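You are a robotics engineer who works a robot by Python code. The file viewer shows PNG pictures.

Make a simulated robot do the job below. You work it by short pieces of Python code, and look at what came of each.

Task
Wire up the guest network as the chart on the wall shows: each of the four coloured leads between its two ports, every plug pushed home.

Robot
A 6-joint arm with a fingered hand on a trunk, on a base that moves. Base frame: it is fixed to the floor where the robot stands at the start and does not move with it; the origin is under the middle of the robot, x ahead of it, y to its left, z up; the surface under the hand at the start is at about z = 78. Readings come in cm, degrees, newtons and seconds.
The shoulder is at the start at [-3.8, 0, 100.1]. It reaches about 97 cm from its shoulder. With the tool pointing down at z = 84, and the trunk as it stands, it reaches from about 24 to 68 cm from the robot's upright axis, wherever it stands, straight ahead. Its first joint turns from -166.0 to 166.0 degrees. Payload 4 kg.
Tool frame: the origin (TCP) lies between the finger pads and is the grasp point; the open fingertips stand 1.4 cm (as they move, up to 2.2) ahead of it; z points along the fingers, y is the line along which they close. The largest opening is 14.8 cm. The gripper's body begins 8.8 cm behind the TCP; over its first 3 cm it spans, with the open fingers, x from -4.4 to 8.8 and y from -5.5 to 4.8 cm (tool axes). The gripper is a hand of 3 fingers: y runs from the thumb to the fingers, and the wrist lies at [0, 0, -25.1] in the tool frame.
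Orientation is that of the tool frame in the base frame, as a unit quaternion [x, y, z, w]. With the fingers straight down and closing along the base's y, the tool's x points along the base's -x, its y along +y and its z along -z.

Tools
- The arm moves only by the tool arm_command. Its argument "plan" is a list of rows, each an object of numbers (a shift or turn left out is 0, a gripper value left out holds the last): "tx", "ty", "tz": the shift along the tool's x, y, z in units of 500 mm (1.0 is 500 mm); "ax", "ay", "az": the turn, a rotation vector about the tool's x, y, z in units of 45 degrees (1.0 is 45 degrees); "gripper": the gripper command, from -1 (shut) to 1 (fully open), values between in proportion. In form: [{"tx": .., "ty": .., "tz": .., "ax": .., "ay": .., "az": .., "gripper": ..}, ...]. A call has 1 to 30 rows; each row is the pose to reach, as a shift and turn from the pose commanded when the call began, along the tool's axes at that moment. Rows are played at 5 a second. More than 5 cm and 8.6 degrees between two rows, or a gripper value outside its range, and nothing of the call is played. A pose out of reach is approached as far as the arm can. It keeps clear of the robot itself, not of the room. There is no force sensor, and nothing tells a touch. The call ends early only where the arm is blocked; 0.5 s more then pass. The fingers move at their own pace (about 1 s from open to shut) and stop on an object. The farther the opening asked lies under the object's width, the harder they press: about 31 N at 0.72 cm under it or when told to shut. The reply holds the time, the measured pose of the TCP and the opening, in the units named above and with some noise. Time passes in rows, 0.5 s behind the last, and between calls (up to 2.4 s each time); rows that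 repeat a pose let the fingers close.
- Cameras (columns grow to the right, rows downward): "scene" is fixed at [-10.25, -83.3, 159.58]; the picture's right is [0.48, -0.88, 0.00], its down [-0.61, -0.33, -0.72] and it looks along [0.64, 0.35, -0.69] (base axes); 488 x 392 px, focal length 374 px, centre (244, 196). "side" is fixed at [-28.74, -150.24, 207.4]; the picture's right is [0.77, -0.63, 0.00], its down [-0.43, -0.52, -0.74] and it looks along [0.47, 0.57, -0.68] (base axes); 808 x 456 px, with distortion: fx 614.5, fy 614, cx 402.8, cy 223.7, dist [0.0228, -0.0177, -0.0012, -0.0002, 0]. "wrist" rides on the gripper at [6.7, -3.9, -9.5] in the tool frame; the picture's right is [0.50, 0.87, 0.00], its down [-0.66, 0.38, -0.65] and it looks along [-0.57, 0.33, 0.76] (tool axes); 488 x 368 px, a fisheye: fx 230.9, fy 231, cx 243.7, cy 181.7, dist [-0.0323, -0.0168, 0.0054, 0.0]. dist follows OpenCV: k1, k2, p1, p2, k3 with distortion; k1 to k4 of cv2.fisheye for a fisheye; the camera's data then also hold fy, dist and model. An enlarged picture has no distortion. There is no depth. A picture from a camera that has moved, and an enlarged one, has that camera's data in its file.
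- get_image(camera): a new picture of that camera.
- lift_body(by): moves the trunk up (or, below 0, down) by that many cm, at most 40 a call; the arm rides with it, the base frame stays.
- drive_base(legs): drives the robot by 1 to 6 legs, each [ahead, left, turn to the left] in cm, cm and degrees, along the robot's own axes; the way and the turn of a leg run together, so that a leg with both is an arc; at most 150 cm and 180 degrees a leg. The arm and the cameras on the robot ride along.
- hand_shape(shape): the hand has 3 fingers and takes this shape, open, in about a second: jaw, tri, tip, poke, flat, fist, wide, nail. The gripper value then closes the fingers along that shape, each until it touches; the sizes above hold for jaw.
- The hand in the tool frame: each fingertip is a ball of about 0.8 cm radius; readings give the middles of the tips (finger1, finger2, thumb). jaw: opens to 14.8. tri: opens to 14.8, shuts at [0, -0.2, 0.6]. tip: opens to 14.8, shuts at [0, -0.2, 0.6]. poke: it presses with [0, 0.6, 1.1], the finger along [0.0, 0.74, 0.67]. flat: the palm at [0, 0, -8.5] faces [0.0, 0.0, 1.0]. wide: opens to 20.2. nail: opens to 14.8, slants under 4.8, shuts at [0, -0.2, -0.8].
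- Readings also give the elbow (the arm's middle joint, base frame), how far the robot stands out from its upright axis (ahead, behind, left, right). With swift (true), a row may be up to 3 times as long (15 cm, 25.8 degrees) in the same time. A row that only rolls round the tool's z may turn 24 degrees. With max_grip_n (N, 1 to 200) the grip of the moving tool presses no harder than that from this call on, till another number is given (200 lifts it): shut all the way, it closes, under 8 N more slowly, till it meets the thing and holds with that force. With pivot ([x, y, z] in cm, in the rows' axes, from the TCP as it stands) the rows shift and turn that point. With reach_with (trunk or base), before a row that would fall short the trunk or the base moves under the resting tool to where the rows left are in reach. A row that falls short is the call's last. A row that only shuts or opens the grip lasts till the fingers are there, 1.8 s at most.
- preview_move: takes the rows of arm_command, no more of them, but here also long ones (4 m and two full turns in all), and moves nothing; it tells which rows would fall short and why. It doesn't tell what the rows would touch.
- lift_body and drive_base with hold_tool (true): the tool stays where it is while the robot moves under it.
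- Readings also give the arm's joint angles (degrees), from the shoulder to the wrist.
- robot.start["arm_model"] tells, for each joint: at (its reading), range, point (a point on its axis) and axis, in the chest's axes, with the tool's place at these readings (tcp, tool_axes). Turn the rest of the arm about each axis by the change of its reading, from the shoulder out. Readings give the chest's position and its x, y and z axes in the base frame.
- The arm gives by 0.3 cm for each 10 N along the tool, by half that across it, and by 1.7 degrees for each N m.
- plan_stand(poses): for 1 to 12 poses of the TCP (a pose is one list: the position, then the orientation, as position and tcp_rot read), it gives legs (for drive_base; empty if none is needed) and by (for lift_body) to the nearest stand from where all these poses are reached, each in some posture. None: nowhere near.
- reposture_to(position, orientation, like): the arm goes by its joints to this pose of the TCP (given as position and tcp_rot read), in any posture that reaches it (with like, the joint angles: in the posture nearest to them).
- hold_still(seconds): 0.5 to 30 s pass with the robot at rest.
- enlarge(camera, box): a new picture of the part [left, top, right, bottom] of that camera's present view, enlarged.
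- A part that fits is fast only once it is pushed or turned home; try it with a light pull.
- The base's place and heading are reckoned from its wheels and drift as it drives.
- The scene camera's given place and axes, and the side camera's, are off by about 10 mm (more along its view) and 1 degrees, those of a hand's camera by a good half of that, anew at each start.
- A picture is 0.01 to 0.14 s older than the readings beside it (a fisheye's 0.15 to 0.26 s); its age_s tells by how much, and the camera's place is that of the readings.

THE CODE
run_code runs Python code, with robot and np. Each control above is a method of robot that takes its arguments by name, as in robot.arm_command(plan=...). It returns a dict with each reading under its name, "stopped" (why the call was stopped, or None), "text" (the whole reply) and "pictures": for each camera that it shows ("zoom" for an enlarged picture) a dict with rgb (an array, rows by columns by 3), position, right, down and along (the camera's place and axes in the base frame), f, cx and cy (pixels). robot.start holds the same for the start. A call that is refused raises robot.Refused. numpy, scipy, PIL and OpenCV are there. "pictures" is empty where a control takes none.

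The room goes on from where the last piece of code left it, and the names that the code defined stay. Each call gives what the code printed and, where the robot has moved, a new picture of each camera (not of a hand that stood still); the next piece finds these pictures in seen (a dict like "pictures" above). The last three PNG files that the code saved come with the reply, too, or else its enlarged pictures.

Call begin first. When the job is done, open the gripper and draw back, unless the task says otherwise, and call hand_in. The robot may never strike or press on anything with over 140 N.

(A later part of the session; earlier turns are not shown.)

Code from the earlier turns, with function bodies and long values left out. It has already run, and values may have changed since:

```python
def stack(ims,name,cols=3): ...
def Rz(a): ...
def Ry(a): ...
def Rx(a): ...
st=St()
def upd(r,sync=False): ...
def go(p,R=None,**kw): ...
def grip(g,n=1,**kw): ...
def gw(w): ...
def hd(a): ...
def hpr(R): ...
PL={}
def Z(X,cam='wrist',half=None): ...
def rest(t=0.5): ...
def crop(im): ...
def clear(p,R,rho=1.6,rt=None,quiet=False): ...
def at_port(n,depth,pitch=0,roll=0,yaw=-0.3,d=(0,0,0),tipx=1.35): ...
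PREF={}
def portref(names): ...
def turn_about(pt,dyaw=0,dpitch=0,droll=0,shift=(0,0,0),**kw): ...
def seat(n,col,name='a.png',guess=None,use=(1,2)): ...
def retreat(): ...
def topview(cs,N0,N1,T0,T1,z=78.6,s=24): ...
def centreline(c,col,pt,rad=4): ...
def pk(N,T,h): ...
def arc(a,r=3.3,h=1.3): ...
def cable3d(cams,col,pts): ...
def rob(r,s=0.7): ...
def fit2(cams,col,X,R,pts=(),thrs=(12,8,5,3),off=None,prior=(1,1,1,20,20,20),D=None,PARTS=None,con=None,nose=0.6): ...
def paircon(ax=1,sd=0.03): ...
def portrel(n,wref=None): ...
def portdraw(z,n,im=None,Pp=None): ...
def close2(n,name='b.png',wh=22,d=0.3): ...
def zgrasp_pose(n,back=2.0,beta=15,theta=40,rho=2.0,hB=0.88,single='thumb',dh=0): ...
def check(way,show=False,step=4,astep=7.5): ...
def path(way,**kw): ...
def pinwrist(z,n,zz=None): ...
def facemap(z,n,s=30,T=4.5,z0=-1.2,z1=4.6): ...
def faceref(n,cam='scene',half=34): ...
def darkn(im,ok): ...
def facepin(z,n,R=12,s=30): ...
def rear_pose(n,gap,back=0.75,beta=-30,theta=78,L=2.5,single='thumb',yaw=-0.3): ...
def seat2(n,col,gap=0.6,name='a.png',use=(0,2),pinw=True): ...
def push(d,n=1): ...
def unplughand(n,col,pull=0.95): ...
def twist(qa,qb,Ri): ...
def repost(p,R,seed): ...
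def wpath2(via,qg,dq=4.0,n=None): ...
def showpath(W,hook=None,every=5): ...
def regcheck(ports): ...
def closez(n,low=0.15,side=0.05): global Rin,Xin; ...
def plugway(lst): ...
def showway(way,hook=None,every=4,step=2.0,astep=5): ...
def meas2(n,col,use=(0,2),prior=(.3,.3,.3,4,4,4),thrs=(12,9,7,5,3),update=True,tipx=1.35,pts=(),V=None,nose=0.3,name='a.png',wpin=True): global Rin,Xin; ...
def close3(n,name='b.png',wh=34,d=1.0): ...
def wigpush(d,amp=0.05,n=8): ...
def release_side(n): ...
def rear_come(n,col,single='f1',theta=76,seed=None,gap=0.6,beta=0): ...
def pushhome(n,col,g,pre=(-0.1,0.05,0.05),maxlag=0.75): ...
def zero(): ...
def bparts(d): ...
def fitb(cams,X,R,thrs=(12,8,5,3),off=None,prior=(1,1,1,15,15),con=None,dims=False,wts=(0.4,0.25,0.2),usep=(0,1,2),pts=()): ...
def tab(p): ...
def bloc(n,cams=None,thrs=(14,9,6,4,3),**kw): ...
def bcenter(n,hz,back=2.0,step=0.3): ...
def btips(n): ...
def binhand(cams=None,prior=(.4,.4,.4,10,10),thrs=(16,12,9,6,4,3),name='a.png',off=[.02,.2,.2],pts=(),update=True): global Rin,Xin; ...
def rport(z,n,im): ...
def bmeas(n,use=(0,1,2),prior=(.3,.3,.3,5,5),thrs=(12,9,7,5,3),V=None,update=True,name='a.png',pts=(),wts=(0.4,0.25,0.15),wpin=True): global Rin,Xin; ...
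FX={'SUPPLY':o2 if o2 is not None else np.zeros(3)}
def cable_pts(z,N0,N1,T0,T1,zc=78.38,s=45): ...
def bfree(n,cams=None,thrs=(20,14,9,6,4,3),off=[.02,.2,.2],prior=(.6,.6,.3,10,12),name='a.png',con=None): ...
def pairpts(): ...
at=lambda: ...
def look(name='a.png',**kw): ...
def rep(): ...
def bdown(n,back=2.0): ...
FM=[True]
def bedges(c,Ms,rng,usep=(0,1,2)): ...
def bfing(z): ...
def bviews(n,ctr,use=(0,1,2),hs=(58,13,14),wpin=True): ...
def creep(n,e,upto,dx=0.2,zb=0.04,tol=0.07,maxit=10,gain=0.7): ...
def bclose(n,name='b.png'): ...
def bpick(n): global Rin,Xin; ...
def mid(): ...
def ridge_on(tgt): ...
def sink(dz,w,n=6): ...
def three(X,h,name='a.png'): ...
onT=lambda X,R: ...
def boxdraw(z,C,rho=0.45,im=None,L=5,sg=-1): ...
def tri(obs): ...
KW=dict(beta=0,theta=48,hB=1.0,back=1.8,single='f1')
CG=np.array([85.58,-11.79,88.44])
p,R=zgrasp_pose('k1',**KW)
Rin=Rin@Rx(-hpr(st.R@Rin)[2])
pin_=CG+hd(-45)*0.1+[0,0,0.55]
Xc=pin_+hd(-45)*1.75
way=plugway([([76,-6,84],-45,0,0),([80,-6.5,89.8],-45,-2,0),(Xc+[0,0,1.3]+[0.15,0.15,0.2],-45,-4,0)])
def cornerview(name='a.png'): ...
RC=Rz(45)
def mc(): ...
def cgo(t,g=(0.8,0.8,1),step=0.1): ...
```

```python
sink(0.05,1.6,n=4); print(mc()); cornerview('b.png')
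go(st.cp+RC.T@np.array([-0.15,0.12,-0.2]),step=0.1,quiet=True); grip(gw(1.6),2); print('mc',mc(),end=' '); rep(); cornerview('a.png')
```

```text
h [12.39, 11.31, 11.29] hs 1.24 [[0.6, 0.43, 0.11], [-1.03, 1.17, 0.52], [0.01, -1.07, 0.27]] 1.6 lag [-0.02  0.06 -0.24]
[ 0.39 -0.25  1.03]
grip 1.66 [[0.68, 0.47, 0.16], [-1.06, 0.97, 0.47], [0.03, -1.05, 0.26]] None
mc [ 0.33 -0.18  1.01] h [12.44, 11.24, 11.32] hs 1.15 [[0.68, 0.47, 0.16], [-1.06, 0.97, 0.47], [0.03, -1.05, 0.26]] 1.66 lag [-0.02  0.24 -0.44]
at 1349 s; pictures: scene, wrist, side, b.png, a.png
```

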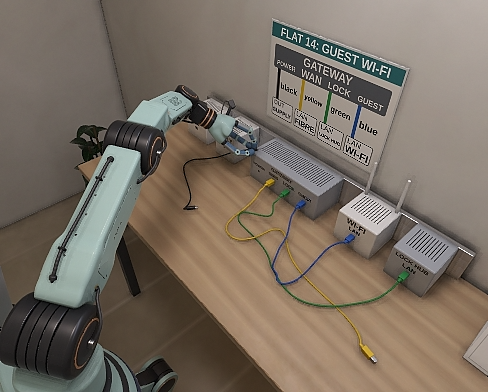

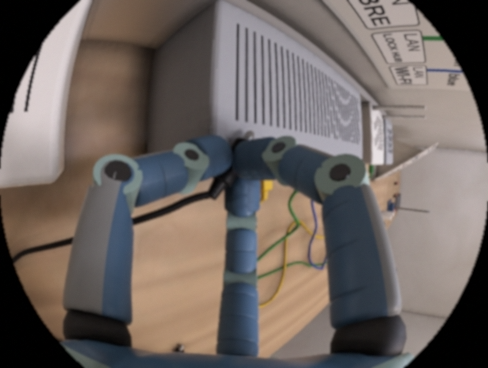

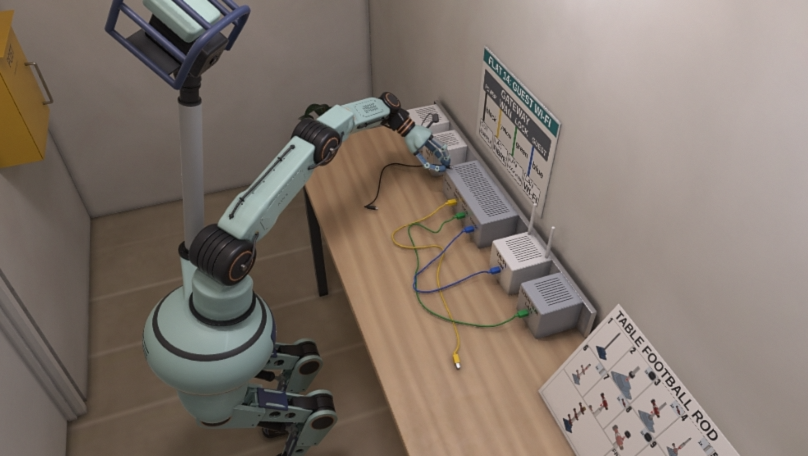

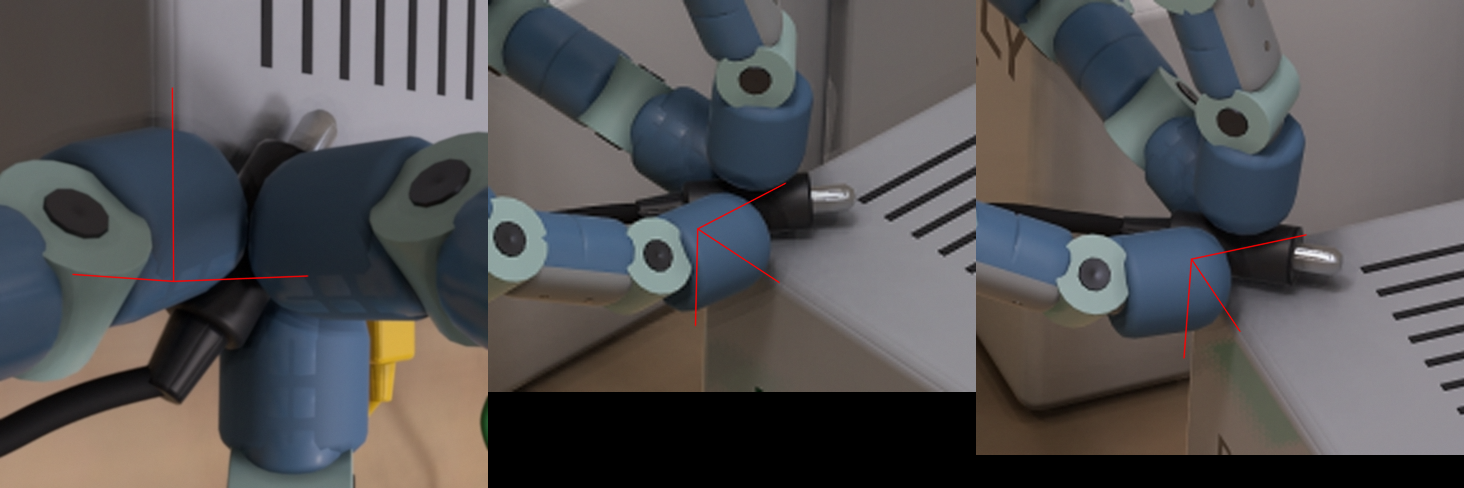

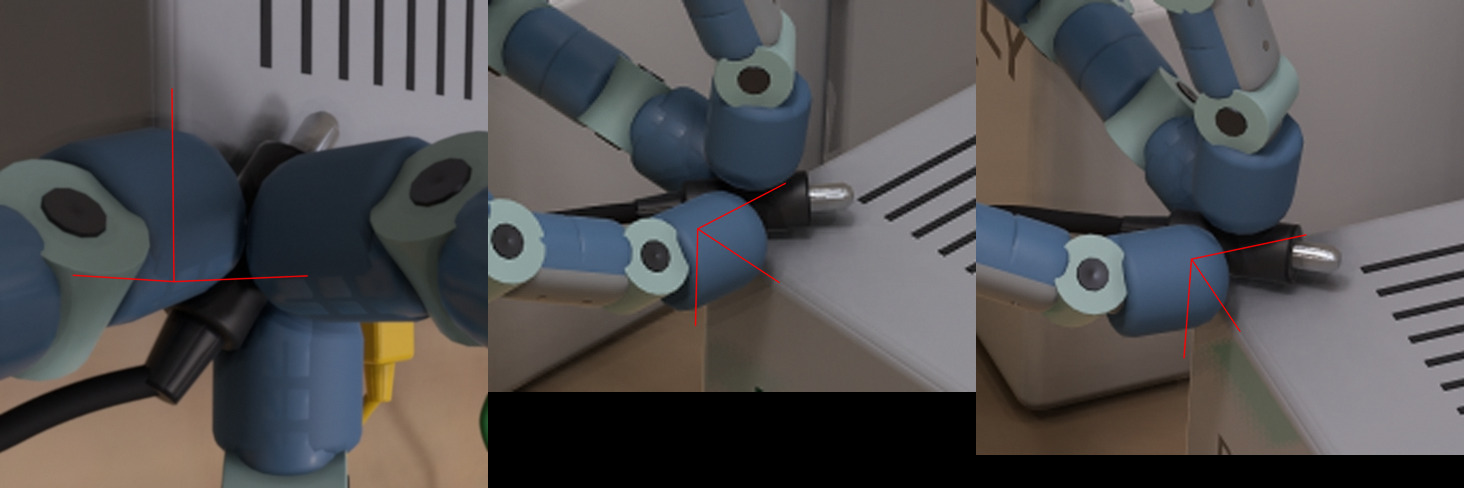

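```python
go(st.cp+RC.T@np.array([0,0.1,0.05]),step=0.1,quiet=True)
grip(gw(1.95),4); print('mc',mc(),end=' '); rep(); cornerview('a.png')
```

```text
grip 1.98 [[0.96, 0.69, 0.32], [-1.17, 0.93, 0.5], [0.02, -1.56, 0.47]] None
mc [0.06 0.18 0.38] h [12.23, 10.74, 10.57] hs 1.38 [[0.96, 0.69, 0.32], [-1.17, 0.93, 0.5], [0.02, -1.56, 0.47]] 1.98 lag [0.11 0.03 0.01]
at 1351 s; pictures: scene, wrist, side, a.png
```

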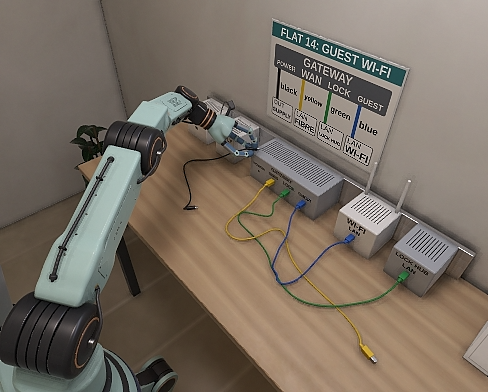

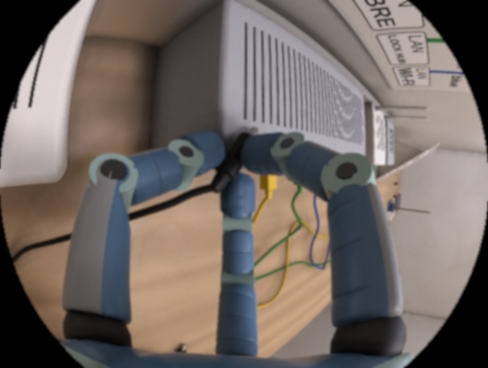

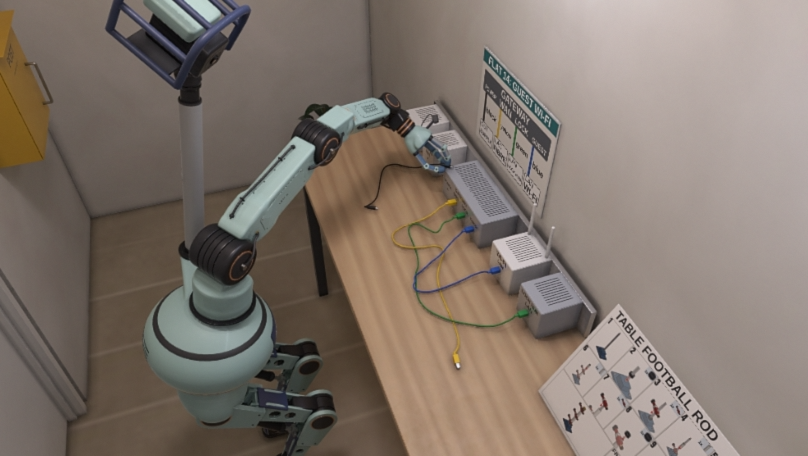

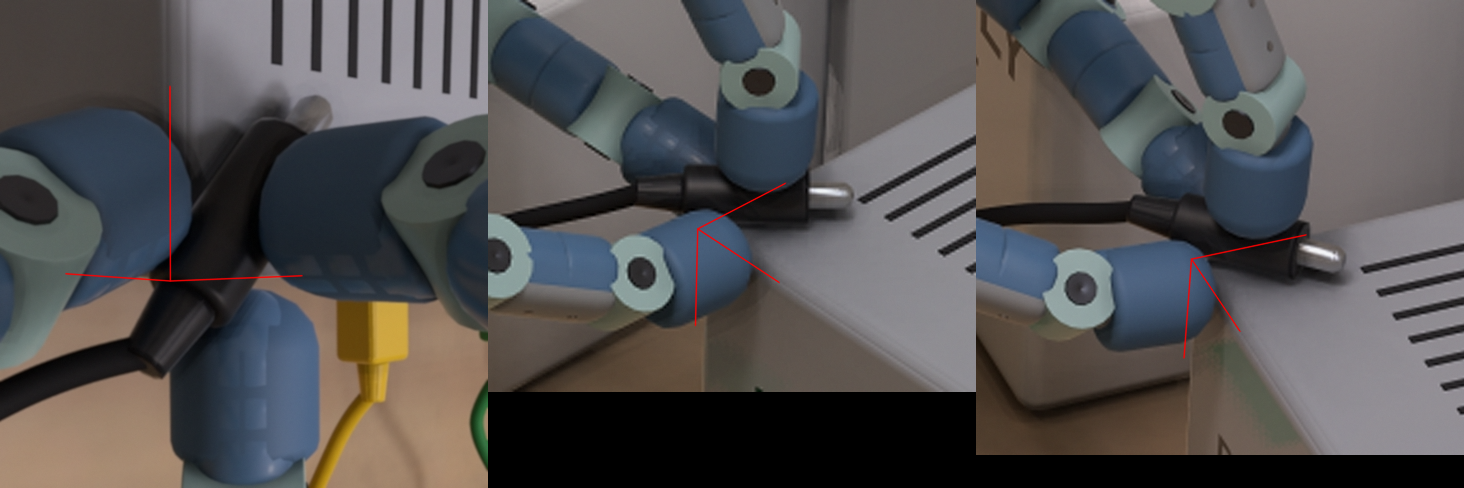

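```python
go(st.cp+RC.T@np.array([0,-0.12,-0.15]),step=0.1,quiet=True); print('mc',mc(),end=' '); rep()
sink(0.05,1.4,n=3); print('mc',mc()); cornerview('b.png')
grip(gw(0.8),3,max_grip_n=7); print('mc',mc(),end=' '); rep(); cornerview('a.png')
```

```text
mc [ 0.1  -0.03  0.4 ] h [12.2, 10.76, 10.57] hs 1.42 [[1.03, 0.58, 0.36], [-1.18, 1.05, 0.51], [-0.07, -1.56, 0.35]] 2.01 lag [ 0.06  0.11 -0.13]
h [12.22, 10.55, 10.47] hs 1.23 [[1.27, 0.69, 0.41], [-1.14, 0.72, 0.42], [0.02, -1.46, 0.43]] 1.89 lag [ 0.12  0.11 -0.02]
mc [0.05 0.05 0.24]
grip 1.9 [[1.27, 0.69, 0.41], [-0.96, 0.74, 0.37], [-0.01, -1.43, 0.31]] None
mc [0.07 0.06 0.35] h [12.22, 10.71, 10.53] hs 1.18 [[1.27, 0.69, 0.41], [-0.96, 0.74, 0.37], [-0.01, -1.43, 0.31]] 1.9 lag [ 0.1   0.14 -0.02]
at 1354 s; pictures: scene, wrist, side, b.png, a.png
```

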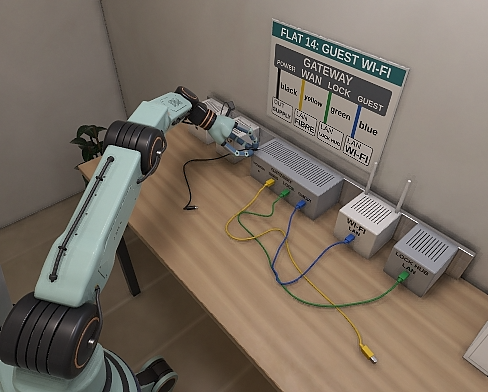

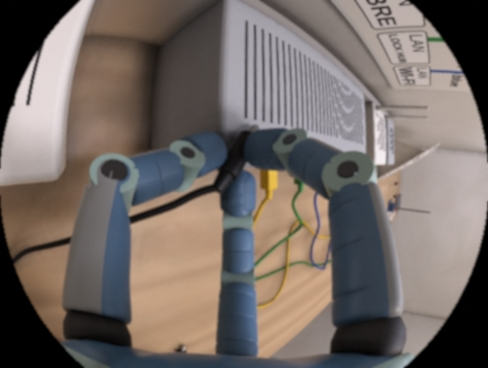

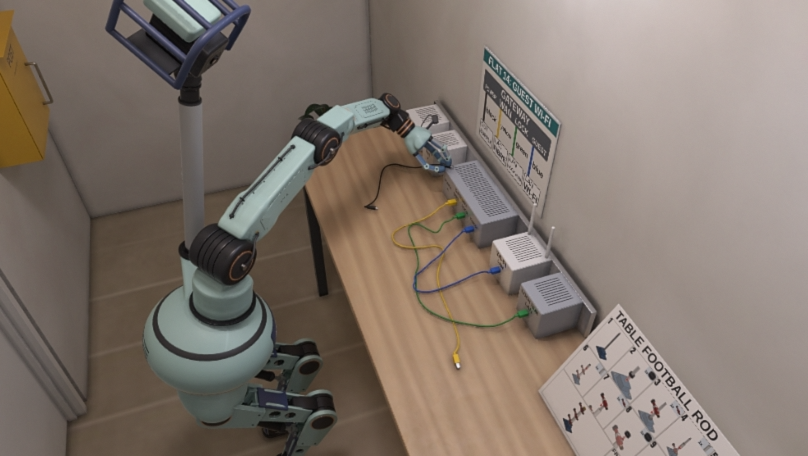

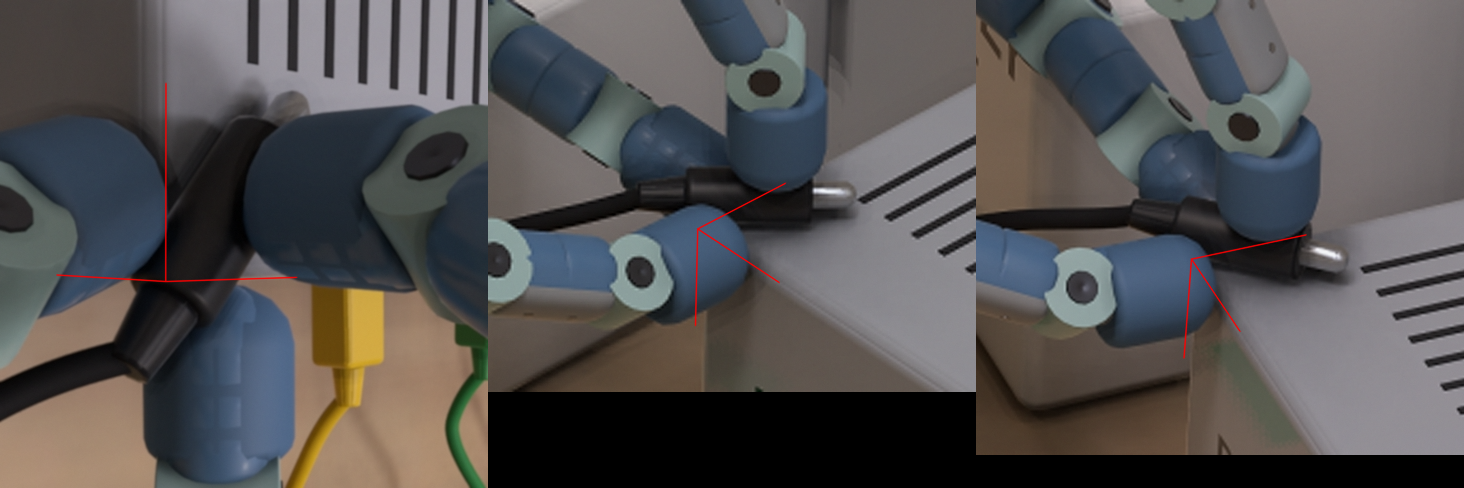

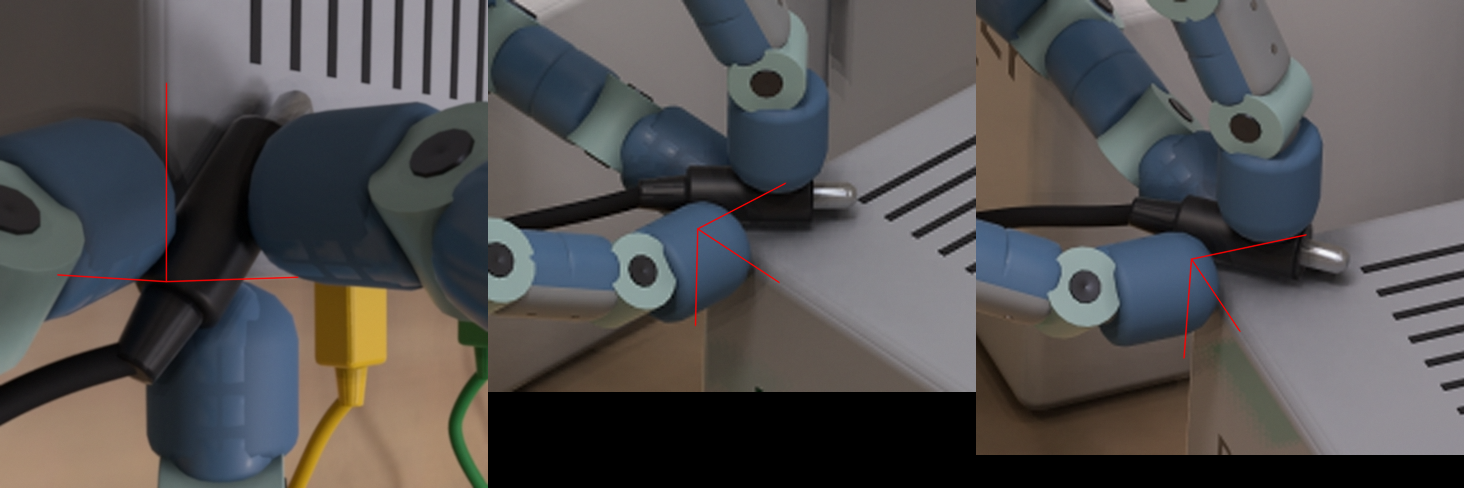

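```python
Xw=mid()+hd(-43)*2.0+[0,0,0.4]; Xin,Rin=st.R.T@(Xw-st.p),st.R.T@Rz(-42)
grip(gw(0.6),3,max_grip_n=8); rep()
go(st.cp+[0,0,0.9],step=0.1,quiet=True); rep()
go(st.cp+hd(-45)*1.0+[0,0,0.5],step=0.2,quiet=True); rep(); FM[0]=True; look()
```

```text
grip 1.81 [[1.2, 0.7, 0.53], [-0.96, 0.74, 0.37], [-0.01, -1.43, 0.31]] None
h [12.11, 10.72, 10.54] hs 1.18 [[1.2, 0.7, 0.53], [-0.96, 0.74, 0.37], [-0.01, -1.43, 0.31]] 1.81 lag [ 0.1   0.13 -0.03]
h [12.78, 11.3, 11.23] hs 1.10 [[1.12, 0.61, 0.4], [-0.98, 0.54, 0.4], [-0.01, -1.43, 0.31]] 1.68 lag [0.15 0.09 0.18]
h [13.33, 11.85, 11.7] hs 1.06 [[1.12, 0.61, 0.4], [-0.98, 0.54, 0.4], [0.03, -1.31, 0.57]] 1.69 lag [-0.04  0.04  0.13]
in hand [0.87 0.35 1.73] world [ 88.01 -13.76  90.42] [-45.92   3.42  -0.23] sd [0.34 0.37 0.42 7.7  8.08] off [[-0.0, 0.0, -0.0], [-0.08, 0.01, 0.03], [0.08, -0.02, -0.03]]
 tips [[-0.91, -0.12, 1.02], [-1.91, -1.14, -0.52], [-1.85, 0.97, -0.66]]
at 1359 s; pictures: scene, wrist, side, a.png
```

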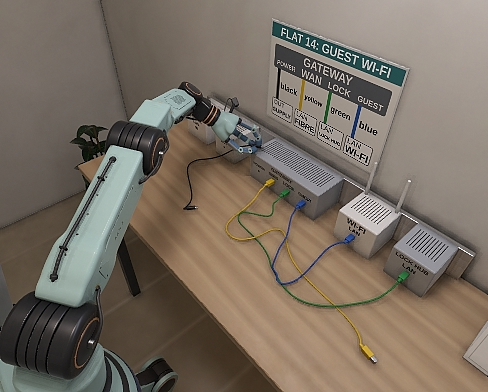

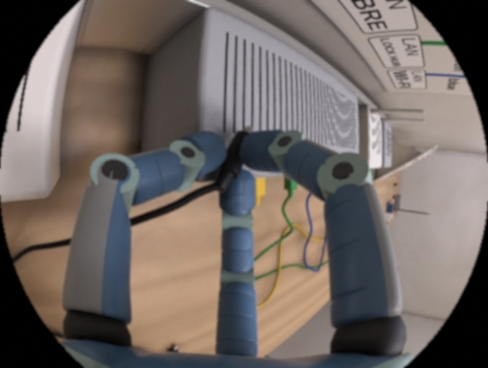

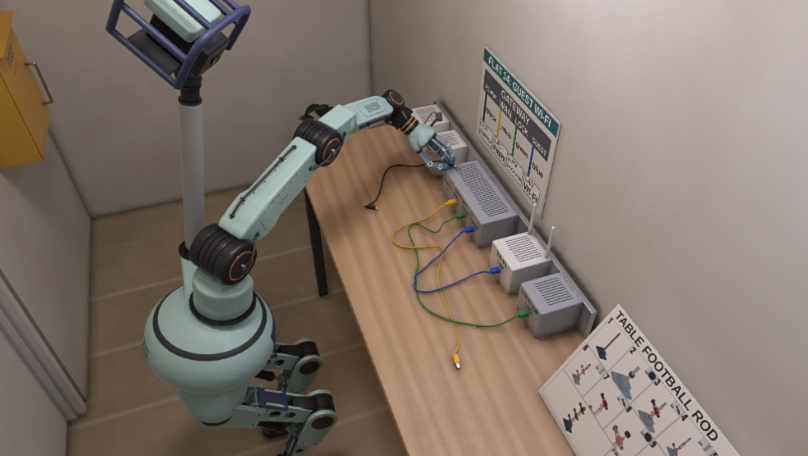

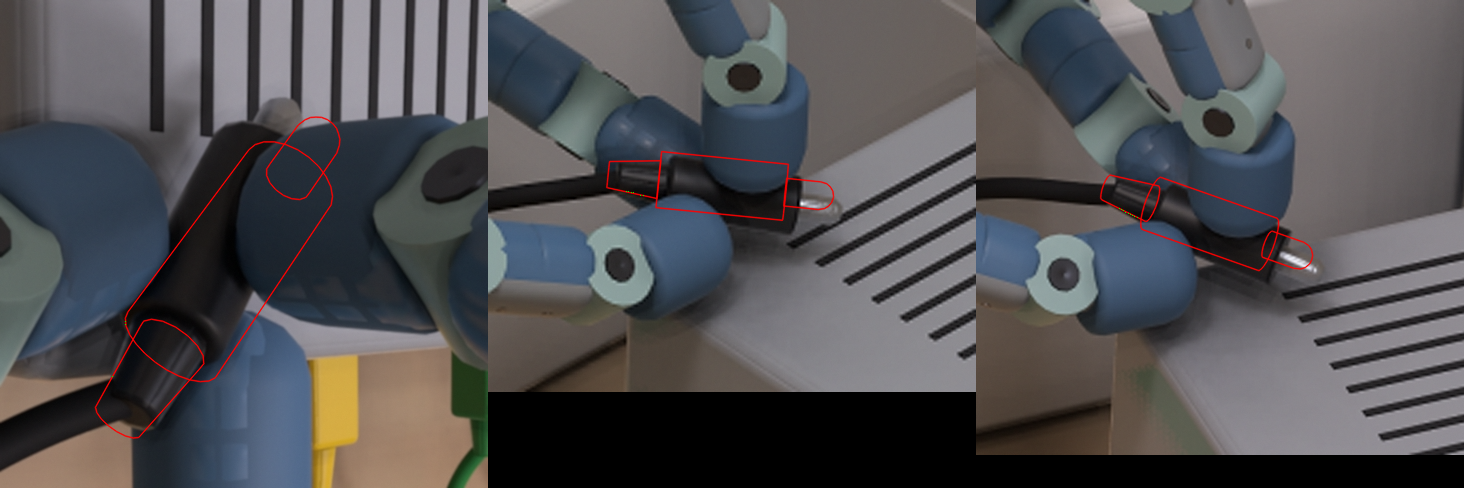

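```python
Xw=mid()+hd(-43)*2.1+[0,0,0.15]; Xin,Rin=st.R.T@(Xw-st.p),st.R.T@(Rz(-43)@Ry(9))
way=plugway([([84,-9,91],-42,9,0),([78,-5,88],-30,9,0),([76,-2,80.5],-22,9,0)])
path(way,step=1.0,astep=3); rest(); rep(); FM[0]=False; BW=[1,2]; look('b.png',thrs=(26,20,14,10,7,5,4,3))
grip(gw(0.3),4,max_grip_n=13); rep(); look()
```

```text
at [73.77 -1.32 81.12] err [-0.22 -0.04 -0.  ] [-0.01  0.07  0.05] w 1.66 j [-50.2, 49.2, 0.0, 77.9, 101.9, -59.5, 3.8]
rest [73.77 -1.33 81.12] fk [73.81 -1.14 81.01] cmd [73.99 -1.29 81.12]
h [3.66, 2.25, 2.18] hs 1.05 [[1.1, 0.61, 0.49], [-0.98, 0.54, 0.4], [-0.01, -1.32, 0.39]] 1.66 lag [0.22 0.05 0.  ]
in hand [0.66 0.07 2.07] world [75.73 -1.89 80.36] [-19.63  13.23   0.41] sd [0.05 0.03 0.07 0.58 0.59] off [[0.0, 0.0, 0.0], [-0.2, -0.01, -0.01], [-0.09, -0.11, -0.32]]
 tips [[-1.19, -0.17, 1.23], [-2.08, -1.09, -0.42], [-1.99, 1.01, -0.49]]
grip 1.46 [[1.06, 0.52, 0.47], [-0.98, 0.54, 0.4], [-0.03, -1.44, 0.46]] None
h [3.61, 2.25, 2.07] hs 1.10 [[1.06, 0.52, 0.47], [-0.98, 0.54, 0.4], [-0.03, -1.44, 0.46]] 1.46 lag [0.21 0.04 0.  ]
in hand [0.59 0.08 2.12] world [75.73 -1.93 80.28] [-20.74  14.55   0.15] sd [0.05 0.03 0.08 0.64 0.63] off [[0.0, 0.0, 0.0], [-0.22, 0.0, 0.02], [-0.1, -0.11, -0.3]]
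 tips [[-1.29, -0.09, 1.21], [-2.07, -1.09, -0.39], [-1.98, 1.1, -0.56]]
at 1366 s; pictures: scene, wrist, side, b.png, a.png
```

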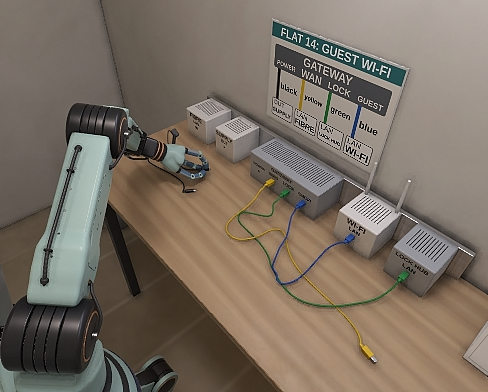

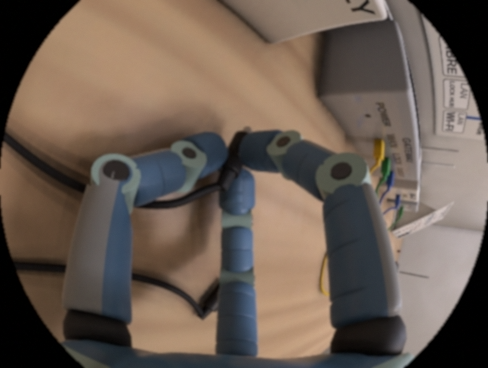

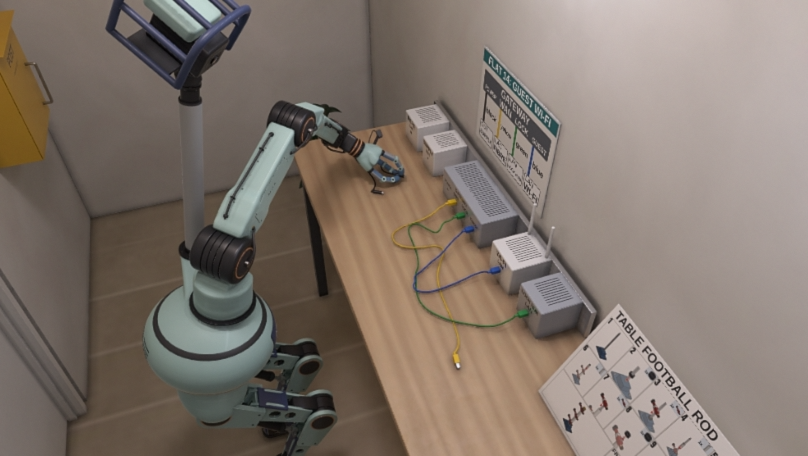

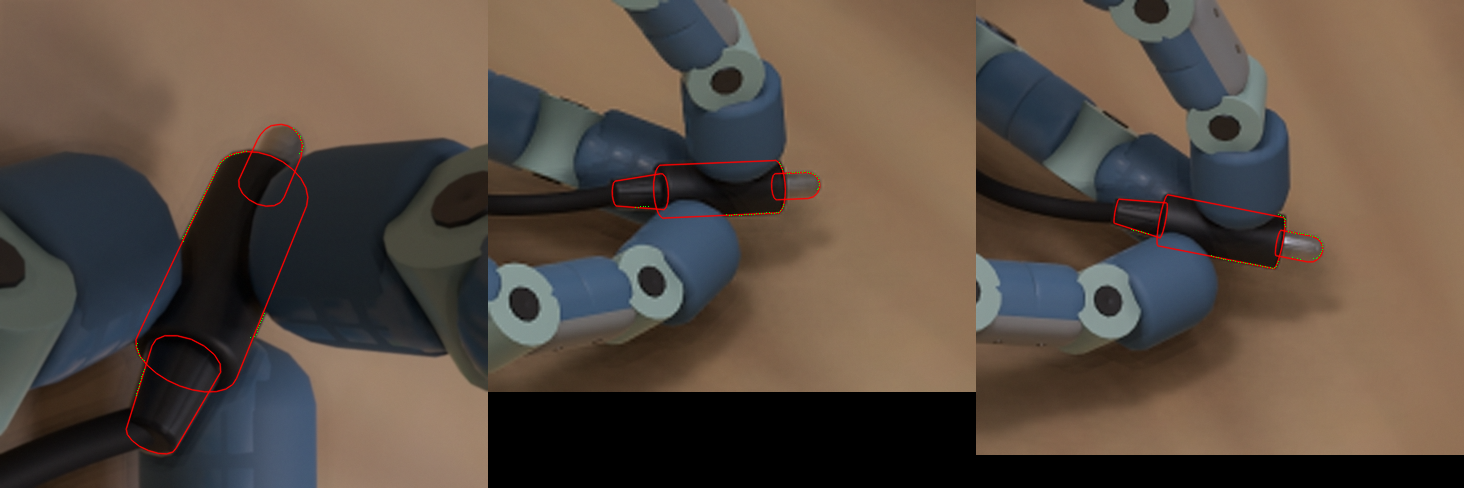

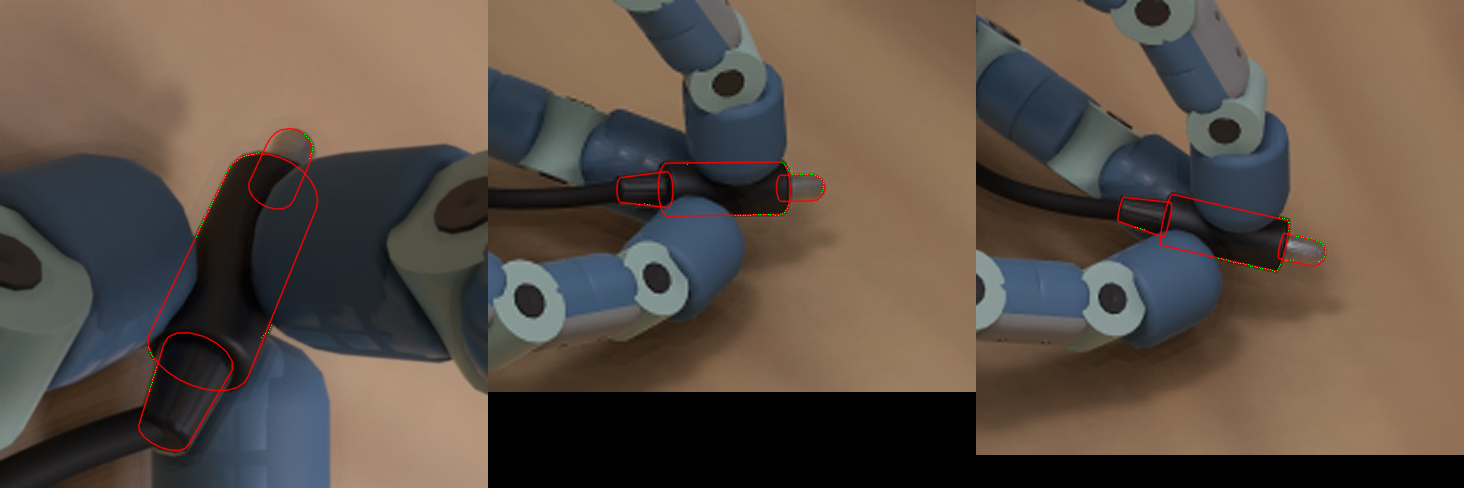

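```python
Rin=Rin@Rx(-hpr(st.R@Rin)[2])
way=plugway([([78,0,82.8],-10,5,0)])+[at_port('SUPPLY',-4,0,0,-0.3,d=(0,0,0.1),tipx=0.95),at_port('SUPPLY',-1.6,0,0,-0.3,d=(0.0,0,0.15),tipx=0.95)]
clear(*at_port('SUPPLY',0.95,0,0,0,tipx=0.95),rho=1.25)
path(way,step=1.0,astep=3); rest(); rep()
FM[0]=True; e,Ro=bmeas('SUPPLY',thrs=(16,12,9,7,5,3))
```

```text
table: [('f2dip', np.float64(3.05)), ('thdip', np.float64(3.08)), ('f2pip', np.float64(3.22)), ('thpip', np.float64(3.27))] boxes: [('f1tip', np.float64(0.25)), ('thtip', np.float64(0.92)), ('f2tip', np.float64(1.01))]
at [81.11  1.36 83.04] err [-0.    0.02 -0.19] [-0.01  0.06  0.12] w 1.58 j [-45.2, 50.4, 0.0, 81.2, 67.5, -51.1, 16.1]
rest [81.06  1.37 83.06] fk [81.1   1.41 83.  ] cmd [81.11  1.34 83.23]
h [5.91, 4.15, 4.18] hs 0.96 [[1.22, 0.53, 0.52], [-0.95, 0.42, 0.43], [0.01, -1.25, 0.4]] 1.55 lag [ 0.05 -0.03  0.17]
facepin 0.85 [0.14 0.22 0.04]
tip-port [-1.24 -0.   -0.16] hpr [0.23 0.51 0.03] sd [0.03 0.03 0.03 1.08 1.03] moved [ 0.4  -0.05 -0.14] off [0.01 0.   0.  ]
at 1369 s; pictures: scene, wrist, side, a.png
```

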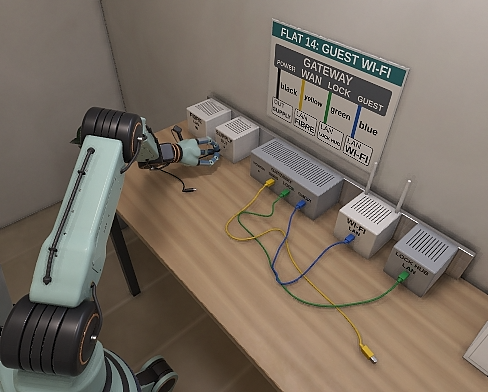

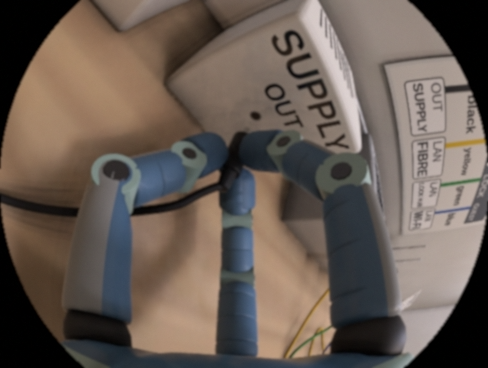

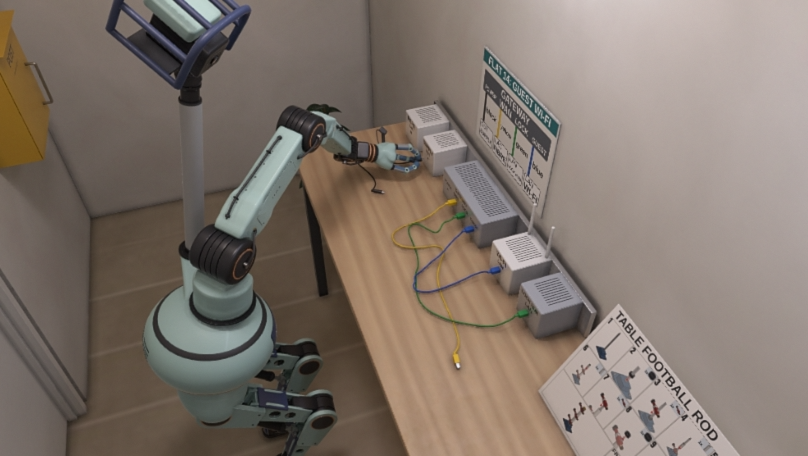

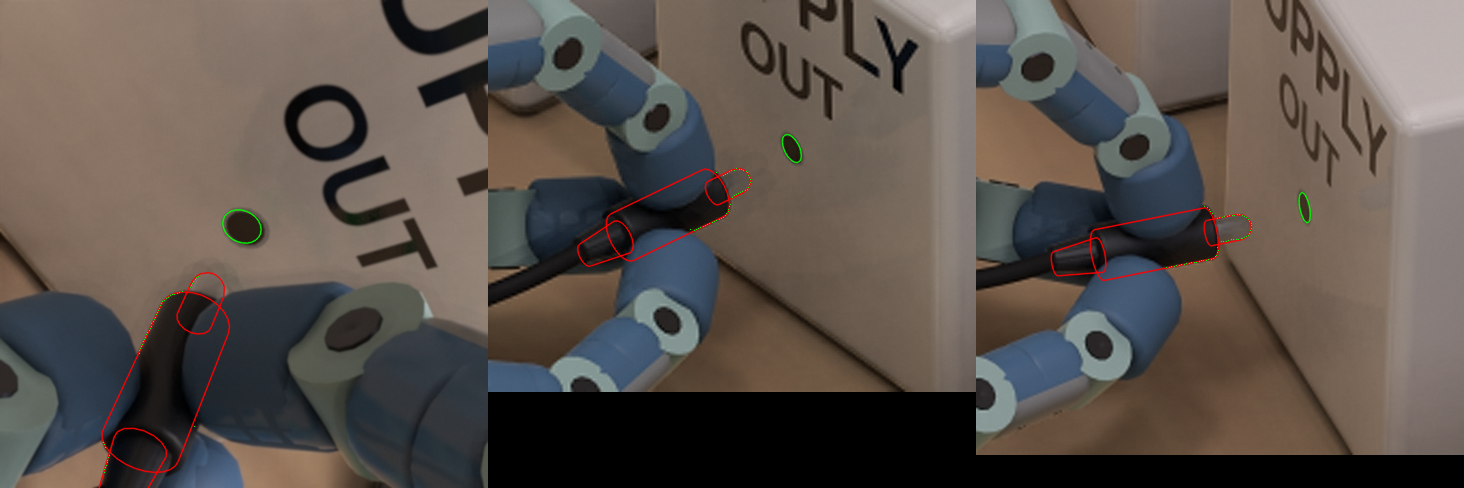

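```python
import inspect
e,Ro=bmeas('SUPPLY')
print(e,hpr(Ro),FX)
```

```text
facepin 0.85 [0.14 0.23 0.04]
tip-port [-1.24 -0.   -0.16] hpr [0.19 0.46 0.03] sd [0.03 0.03 0.03 1.04 0.99] moved [ 0.  0. -0.] off [0.01 0.   0.  ]
[-1.24 -0.   -0.16] [0.19 0.46 0.03] {'SUPPLY': array([ 0.04, -0.11,  0.1 ])}
at 1369 s; pictures: a.png
```

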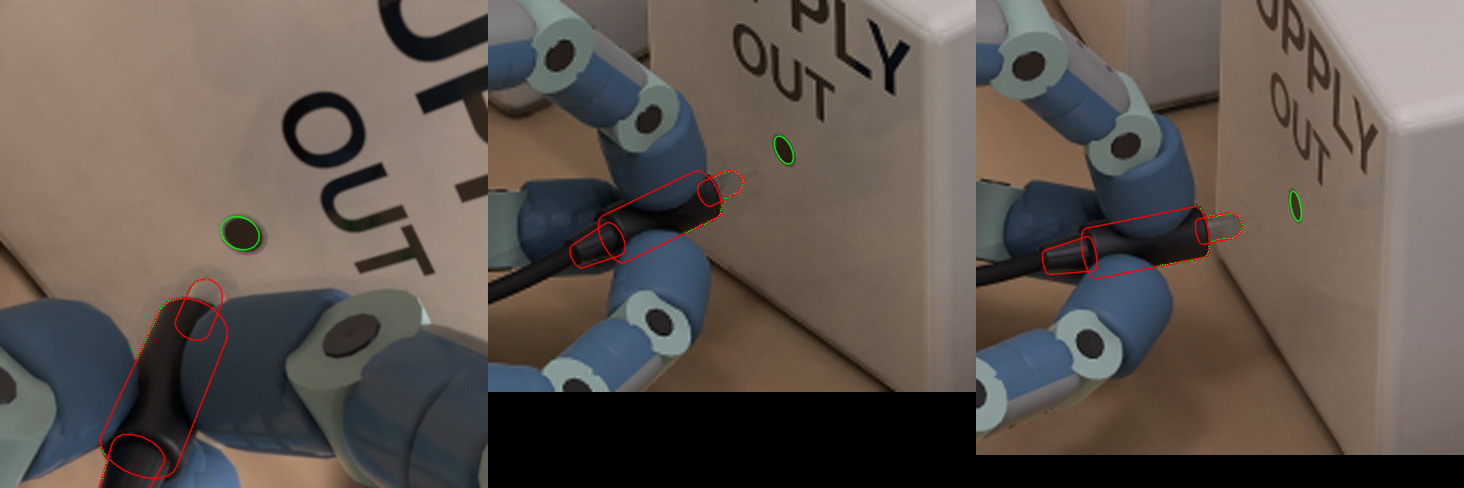

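```python
o=pinwrist(bmeas.V[0],'SUPPLY')
```

```text
wrist area ratio 1.15 pin [ 0.01  0.05 -0.03]
at 1369 s; pictures: none, as the robot has not moved
```

```python
FX['SUPPLY']=FX['SUPPLY']+o
e,Ro=bmeas('SUPPLY')
e=creep('SUPPLY',e,-0.4,zb=0)
bclose('SUPPLY')
```

```text
facepin 0.85 [0.14 0.23 0.04]
tip-port [-1.22  0.04 -0.2 ] hpr [0.1  0.43 0.03] sd [0.03 0.03 0.03 1.06 1.  ] moved [ 0.02  0.04 -0.04] off [0.01 0.   0.  ]
facepin 0.80 [0.19 0.27 0.07]
tip-port [-1.03 -0.13 -0.09] hpr [-0.34 -0.01  0.03] sd [0.03 0.03 0.03 0.99 0.94] moved [ 0.01 -0.07  0.01] off [0.02 0.   0.01]
h [5.85, 4.24, 4.19] hs 1.00 [[0.94, 0.66, 0.48], [-0.95, 0.42, 0.43], [-0.02, -1.35, 0.41]] 1.54 lag [0.07 0.04 0.22]
fingers moved
at 1370 s; pictures: scene, wrist, side, a.png, b.png
```

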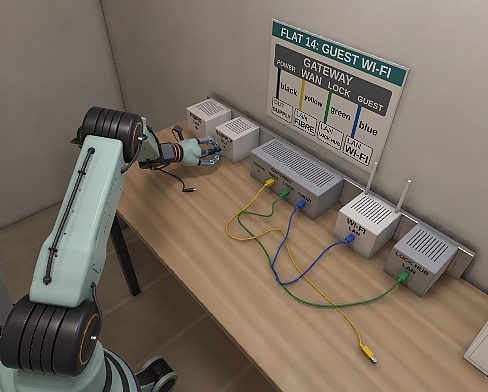

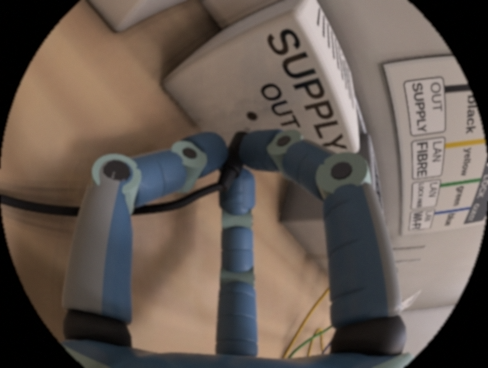

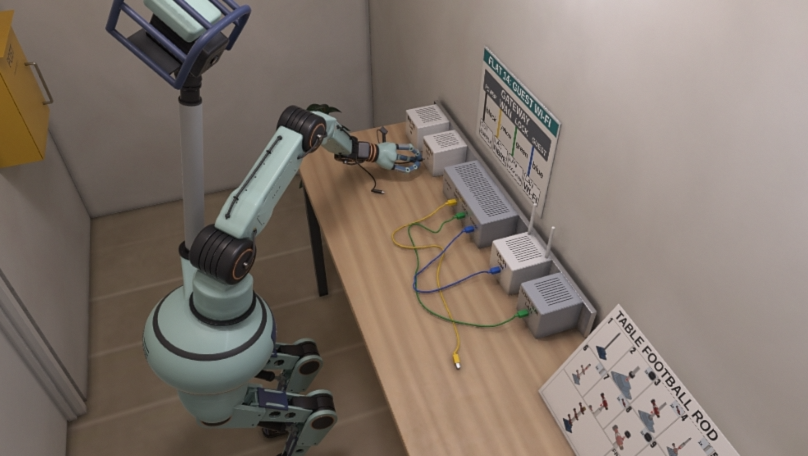

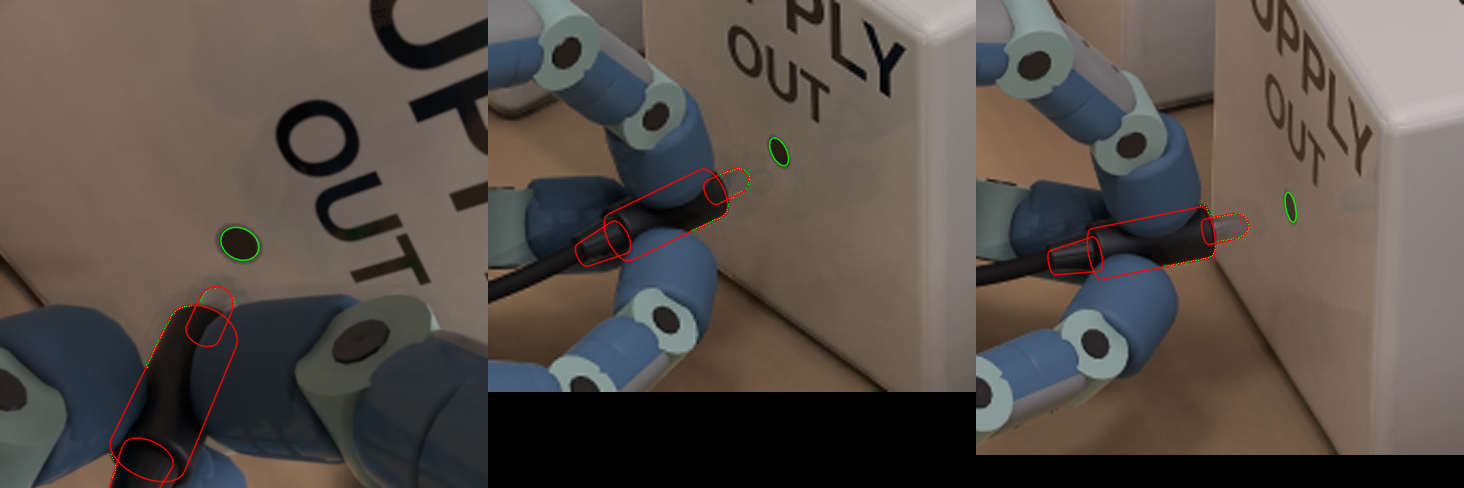

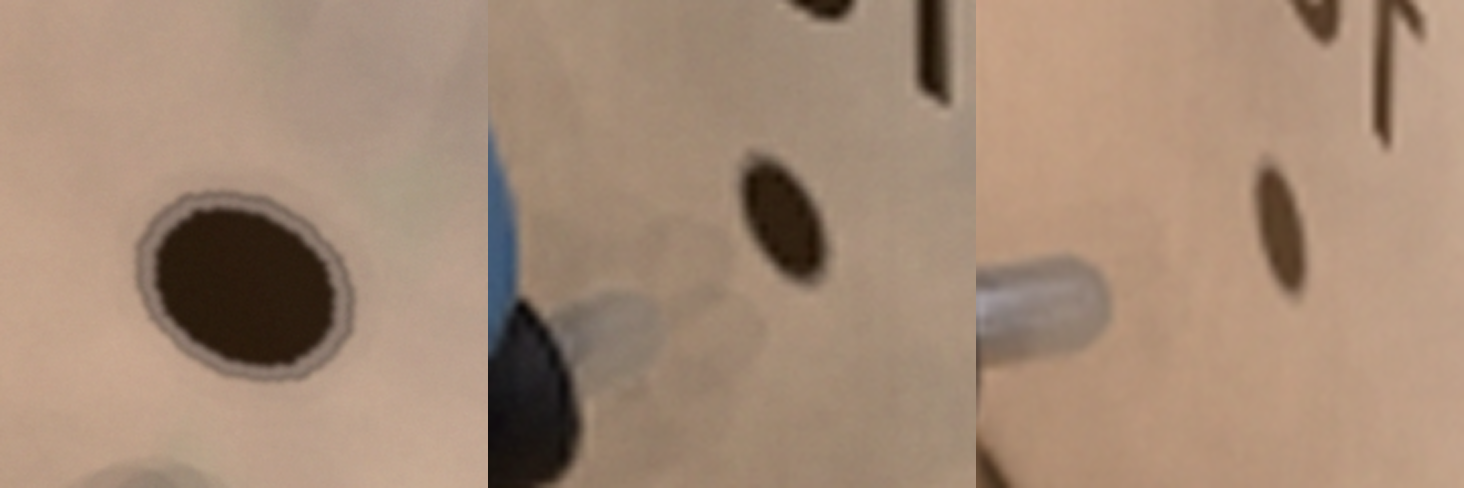

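```python
for k in range(3):
    upd(robot.hold_still(seconds=0.5)); print(st.r['fingertips'],st.r.get('opening'))
e,Ro=bmeas('SUPPLY',thrs=(12,9,6,4,3),prior=(.2,.2,.2,2,2))
e=creep('SUPPLY',e,-0.4,zb=0)
bclose('SUPPLY')
```

```text
[[0.94, 0.66, 0.48], [-0.88, 0.59, 0.43], [-0.02, -1.35, 0.41]] None
[[0.94, 0.66, 0.48], [-0.88, 0.59, 0.43], [-0.02, -1.35, 0.41]] None
[[0.94, 0.66, 0.48], [-0.88, 0.59, 0.43], [-0.02, -1.35, 0.41]] None
facepin 0.81 [0.18 0.28 0.06]
tip-port [-1.04 -0.15 -0.1 ] hpr [-0.54  0.08  0.03] sd [0.03 0.03 0.03 1.02 0.97] moved [-0.01 -0.03  0.01] off [0.02 0.   0.01]
facepin 0.79 [ 0.08  0.26 -0.09]
tip-port [-0.83  0.06  0.1 ] hpr [-0.59  0.55 -0.09] sd [0.03 0.03 0.03 0.94 0.92] moved [-0.03  0.15  0.04] off [0. 0. 0.]
h [5.99, 4.52, 4.33] hs 1.06 [[0.94, 0.66, 0.48], [-0.88, 0.59, 0.43], [-0.02, -1.35, 0.41]] 1.54 lag [0.03 0.06 0.15]
facepin 0.77 [ 0.14  0.31 -0.04]
tip-port [-0.65  0.04 -0.  ] hpr [-0.61  0.71 -0.06] sd [0.03 0.03 0.03 0.92 0.9 ] moved [0.12 0.01 0.01] off [0.01 0.   0.  ]
h [5.9, 4.41, 4.22] hs 1.06 [[1.02, 0.59, 0.53], [-0.88, 0.59, 0.43], [-0.02, -1.35, 0.41]] 1.54 lag [0.16 0.04 0.18]
facepin 0.76 [ 0.09  0.21 -0.04]
tip-port [-0.47 -0.03  0.01] hpr [-0.45  0.81 -0.  ] sd [0.03 0.03 0.03 0.88 0.87] moved [-0.1   0.   -0.02] off [0. 0. 0.]
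h [5.92, 4.43, 4.24] hs 1.06 [[1.02, 0.59, 0.53], [-0.88, 0.59, 0.43], [-0.02, -1.35, 0.41]] 1.54 lag [0.08 0.1  0.17]
facepin 0.73 [ 0.15  0.37 -0.07]
tip-port [-0.37 -0.02 -0.03] hpr [-0.61  1.46 -0.07] sd [0.03 0.03 0.03 0.86 0.88] moved [ 0.03 -0.04  0.04] off [0. 0. 0.]
h [5.93, 4.33, 4.16] hs 1.01 [[1.08, 0.65, 0.48], [-0.85, 0.49, 0.41], [-0.02, -1.35, 0.41]] 1.51 lag [0.08 0.07 0.24]
fingers moved
at 1377 s; pictures: scene, wrist, side, a.png, b.png
```

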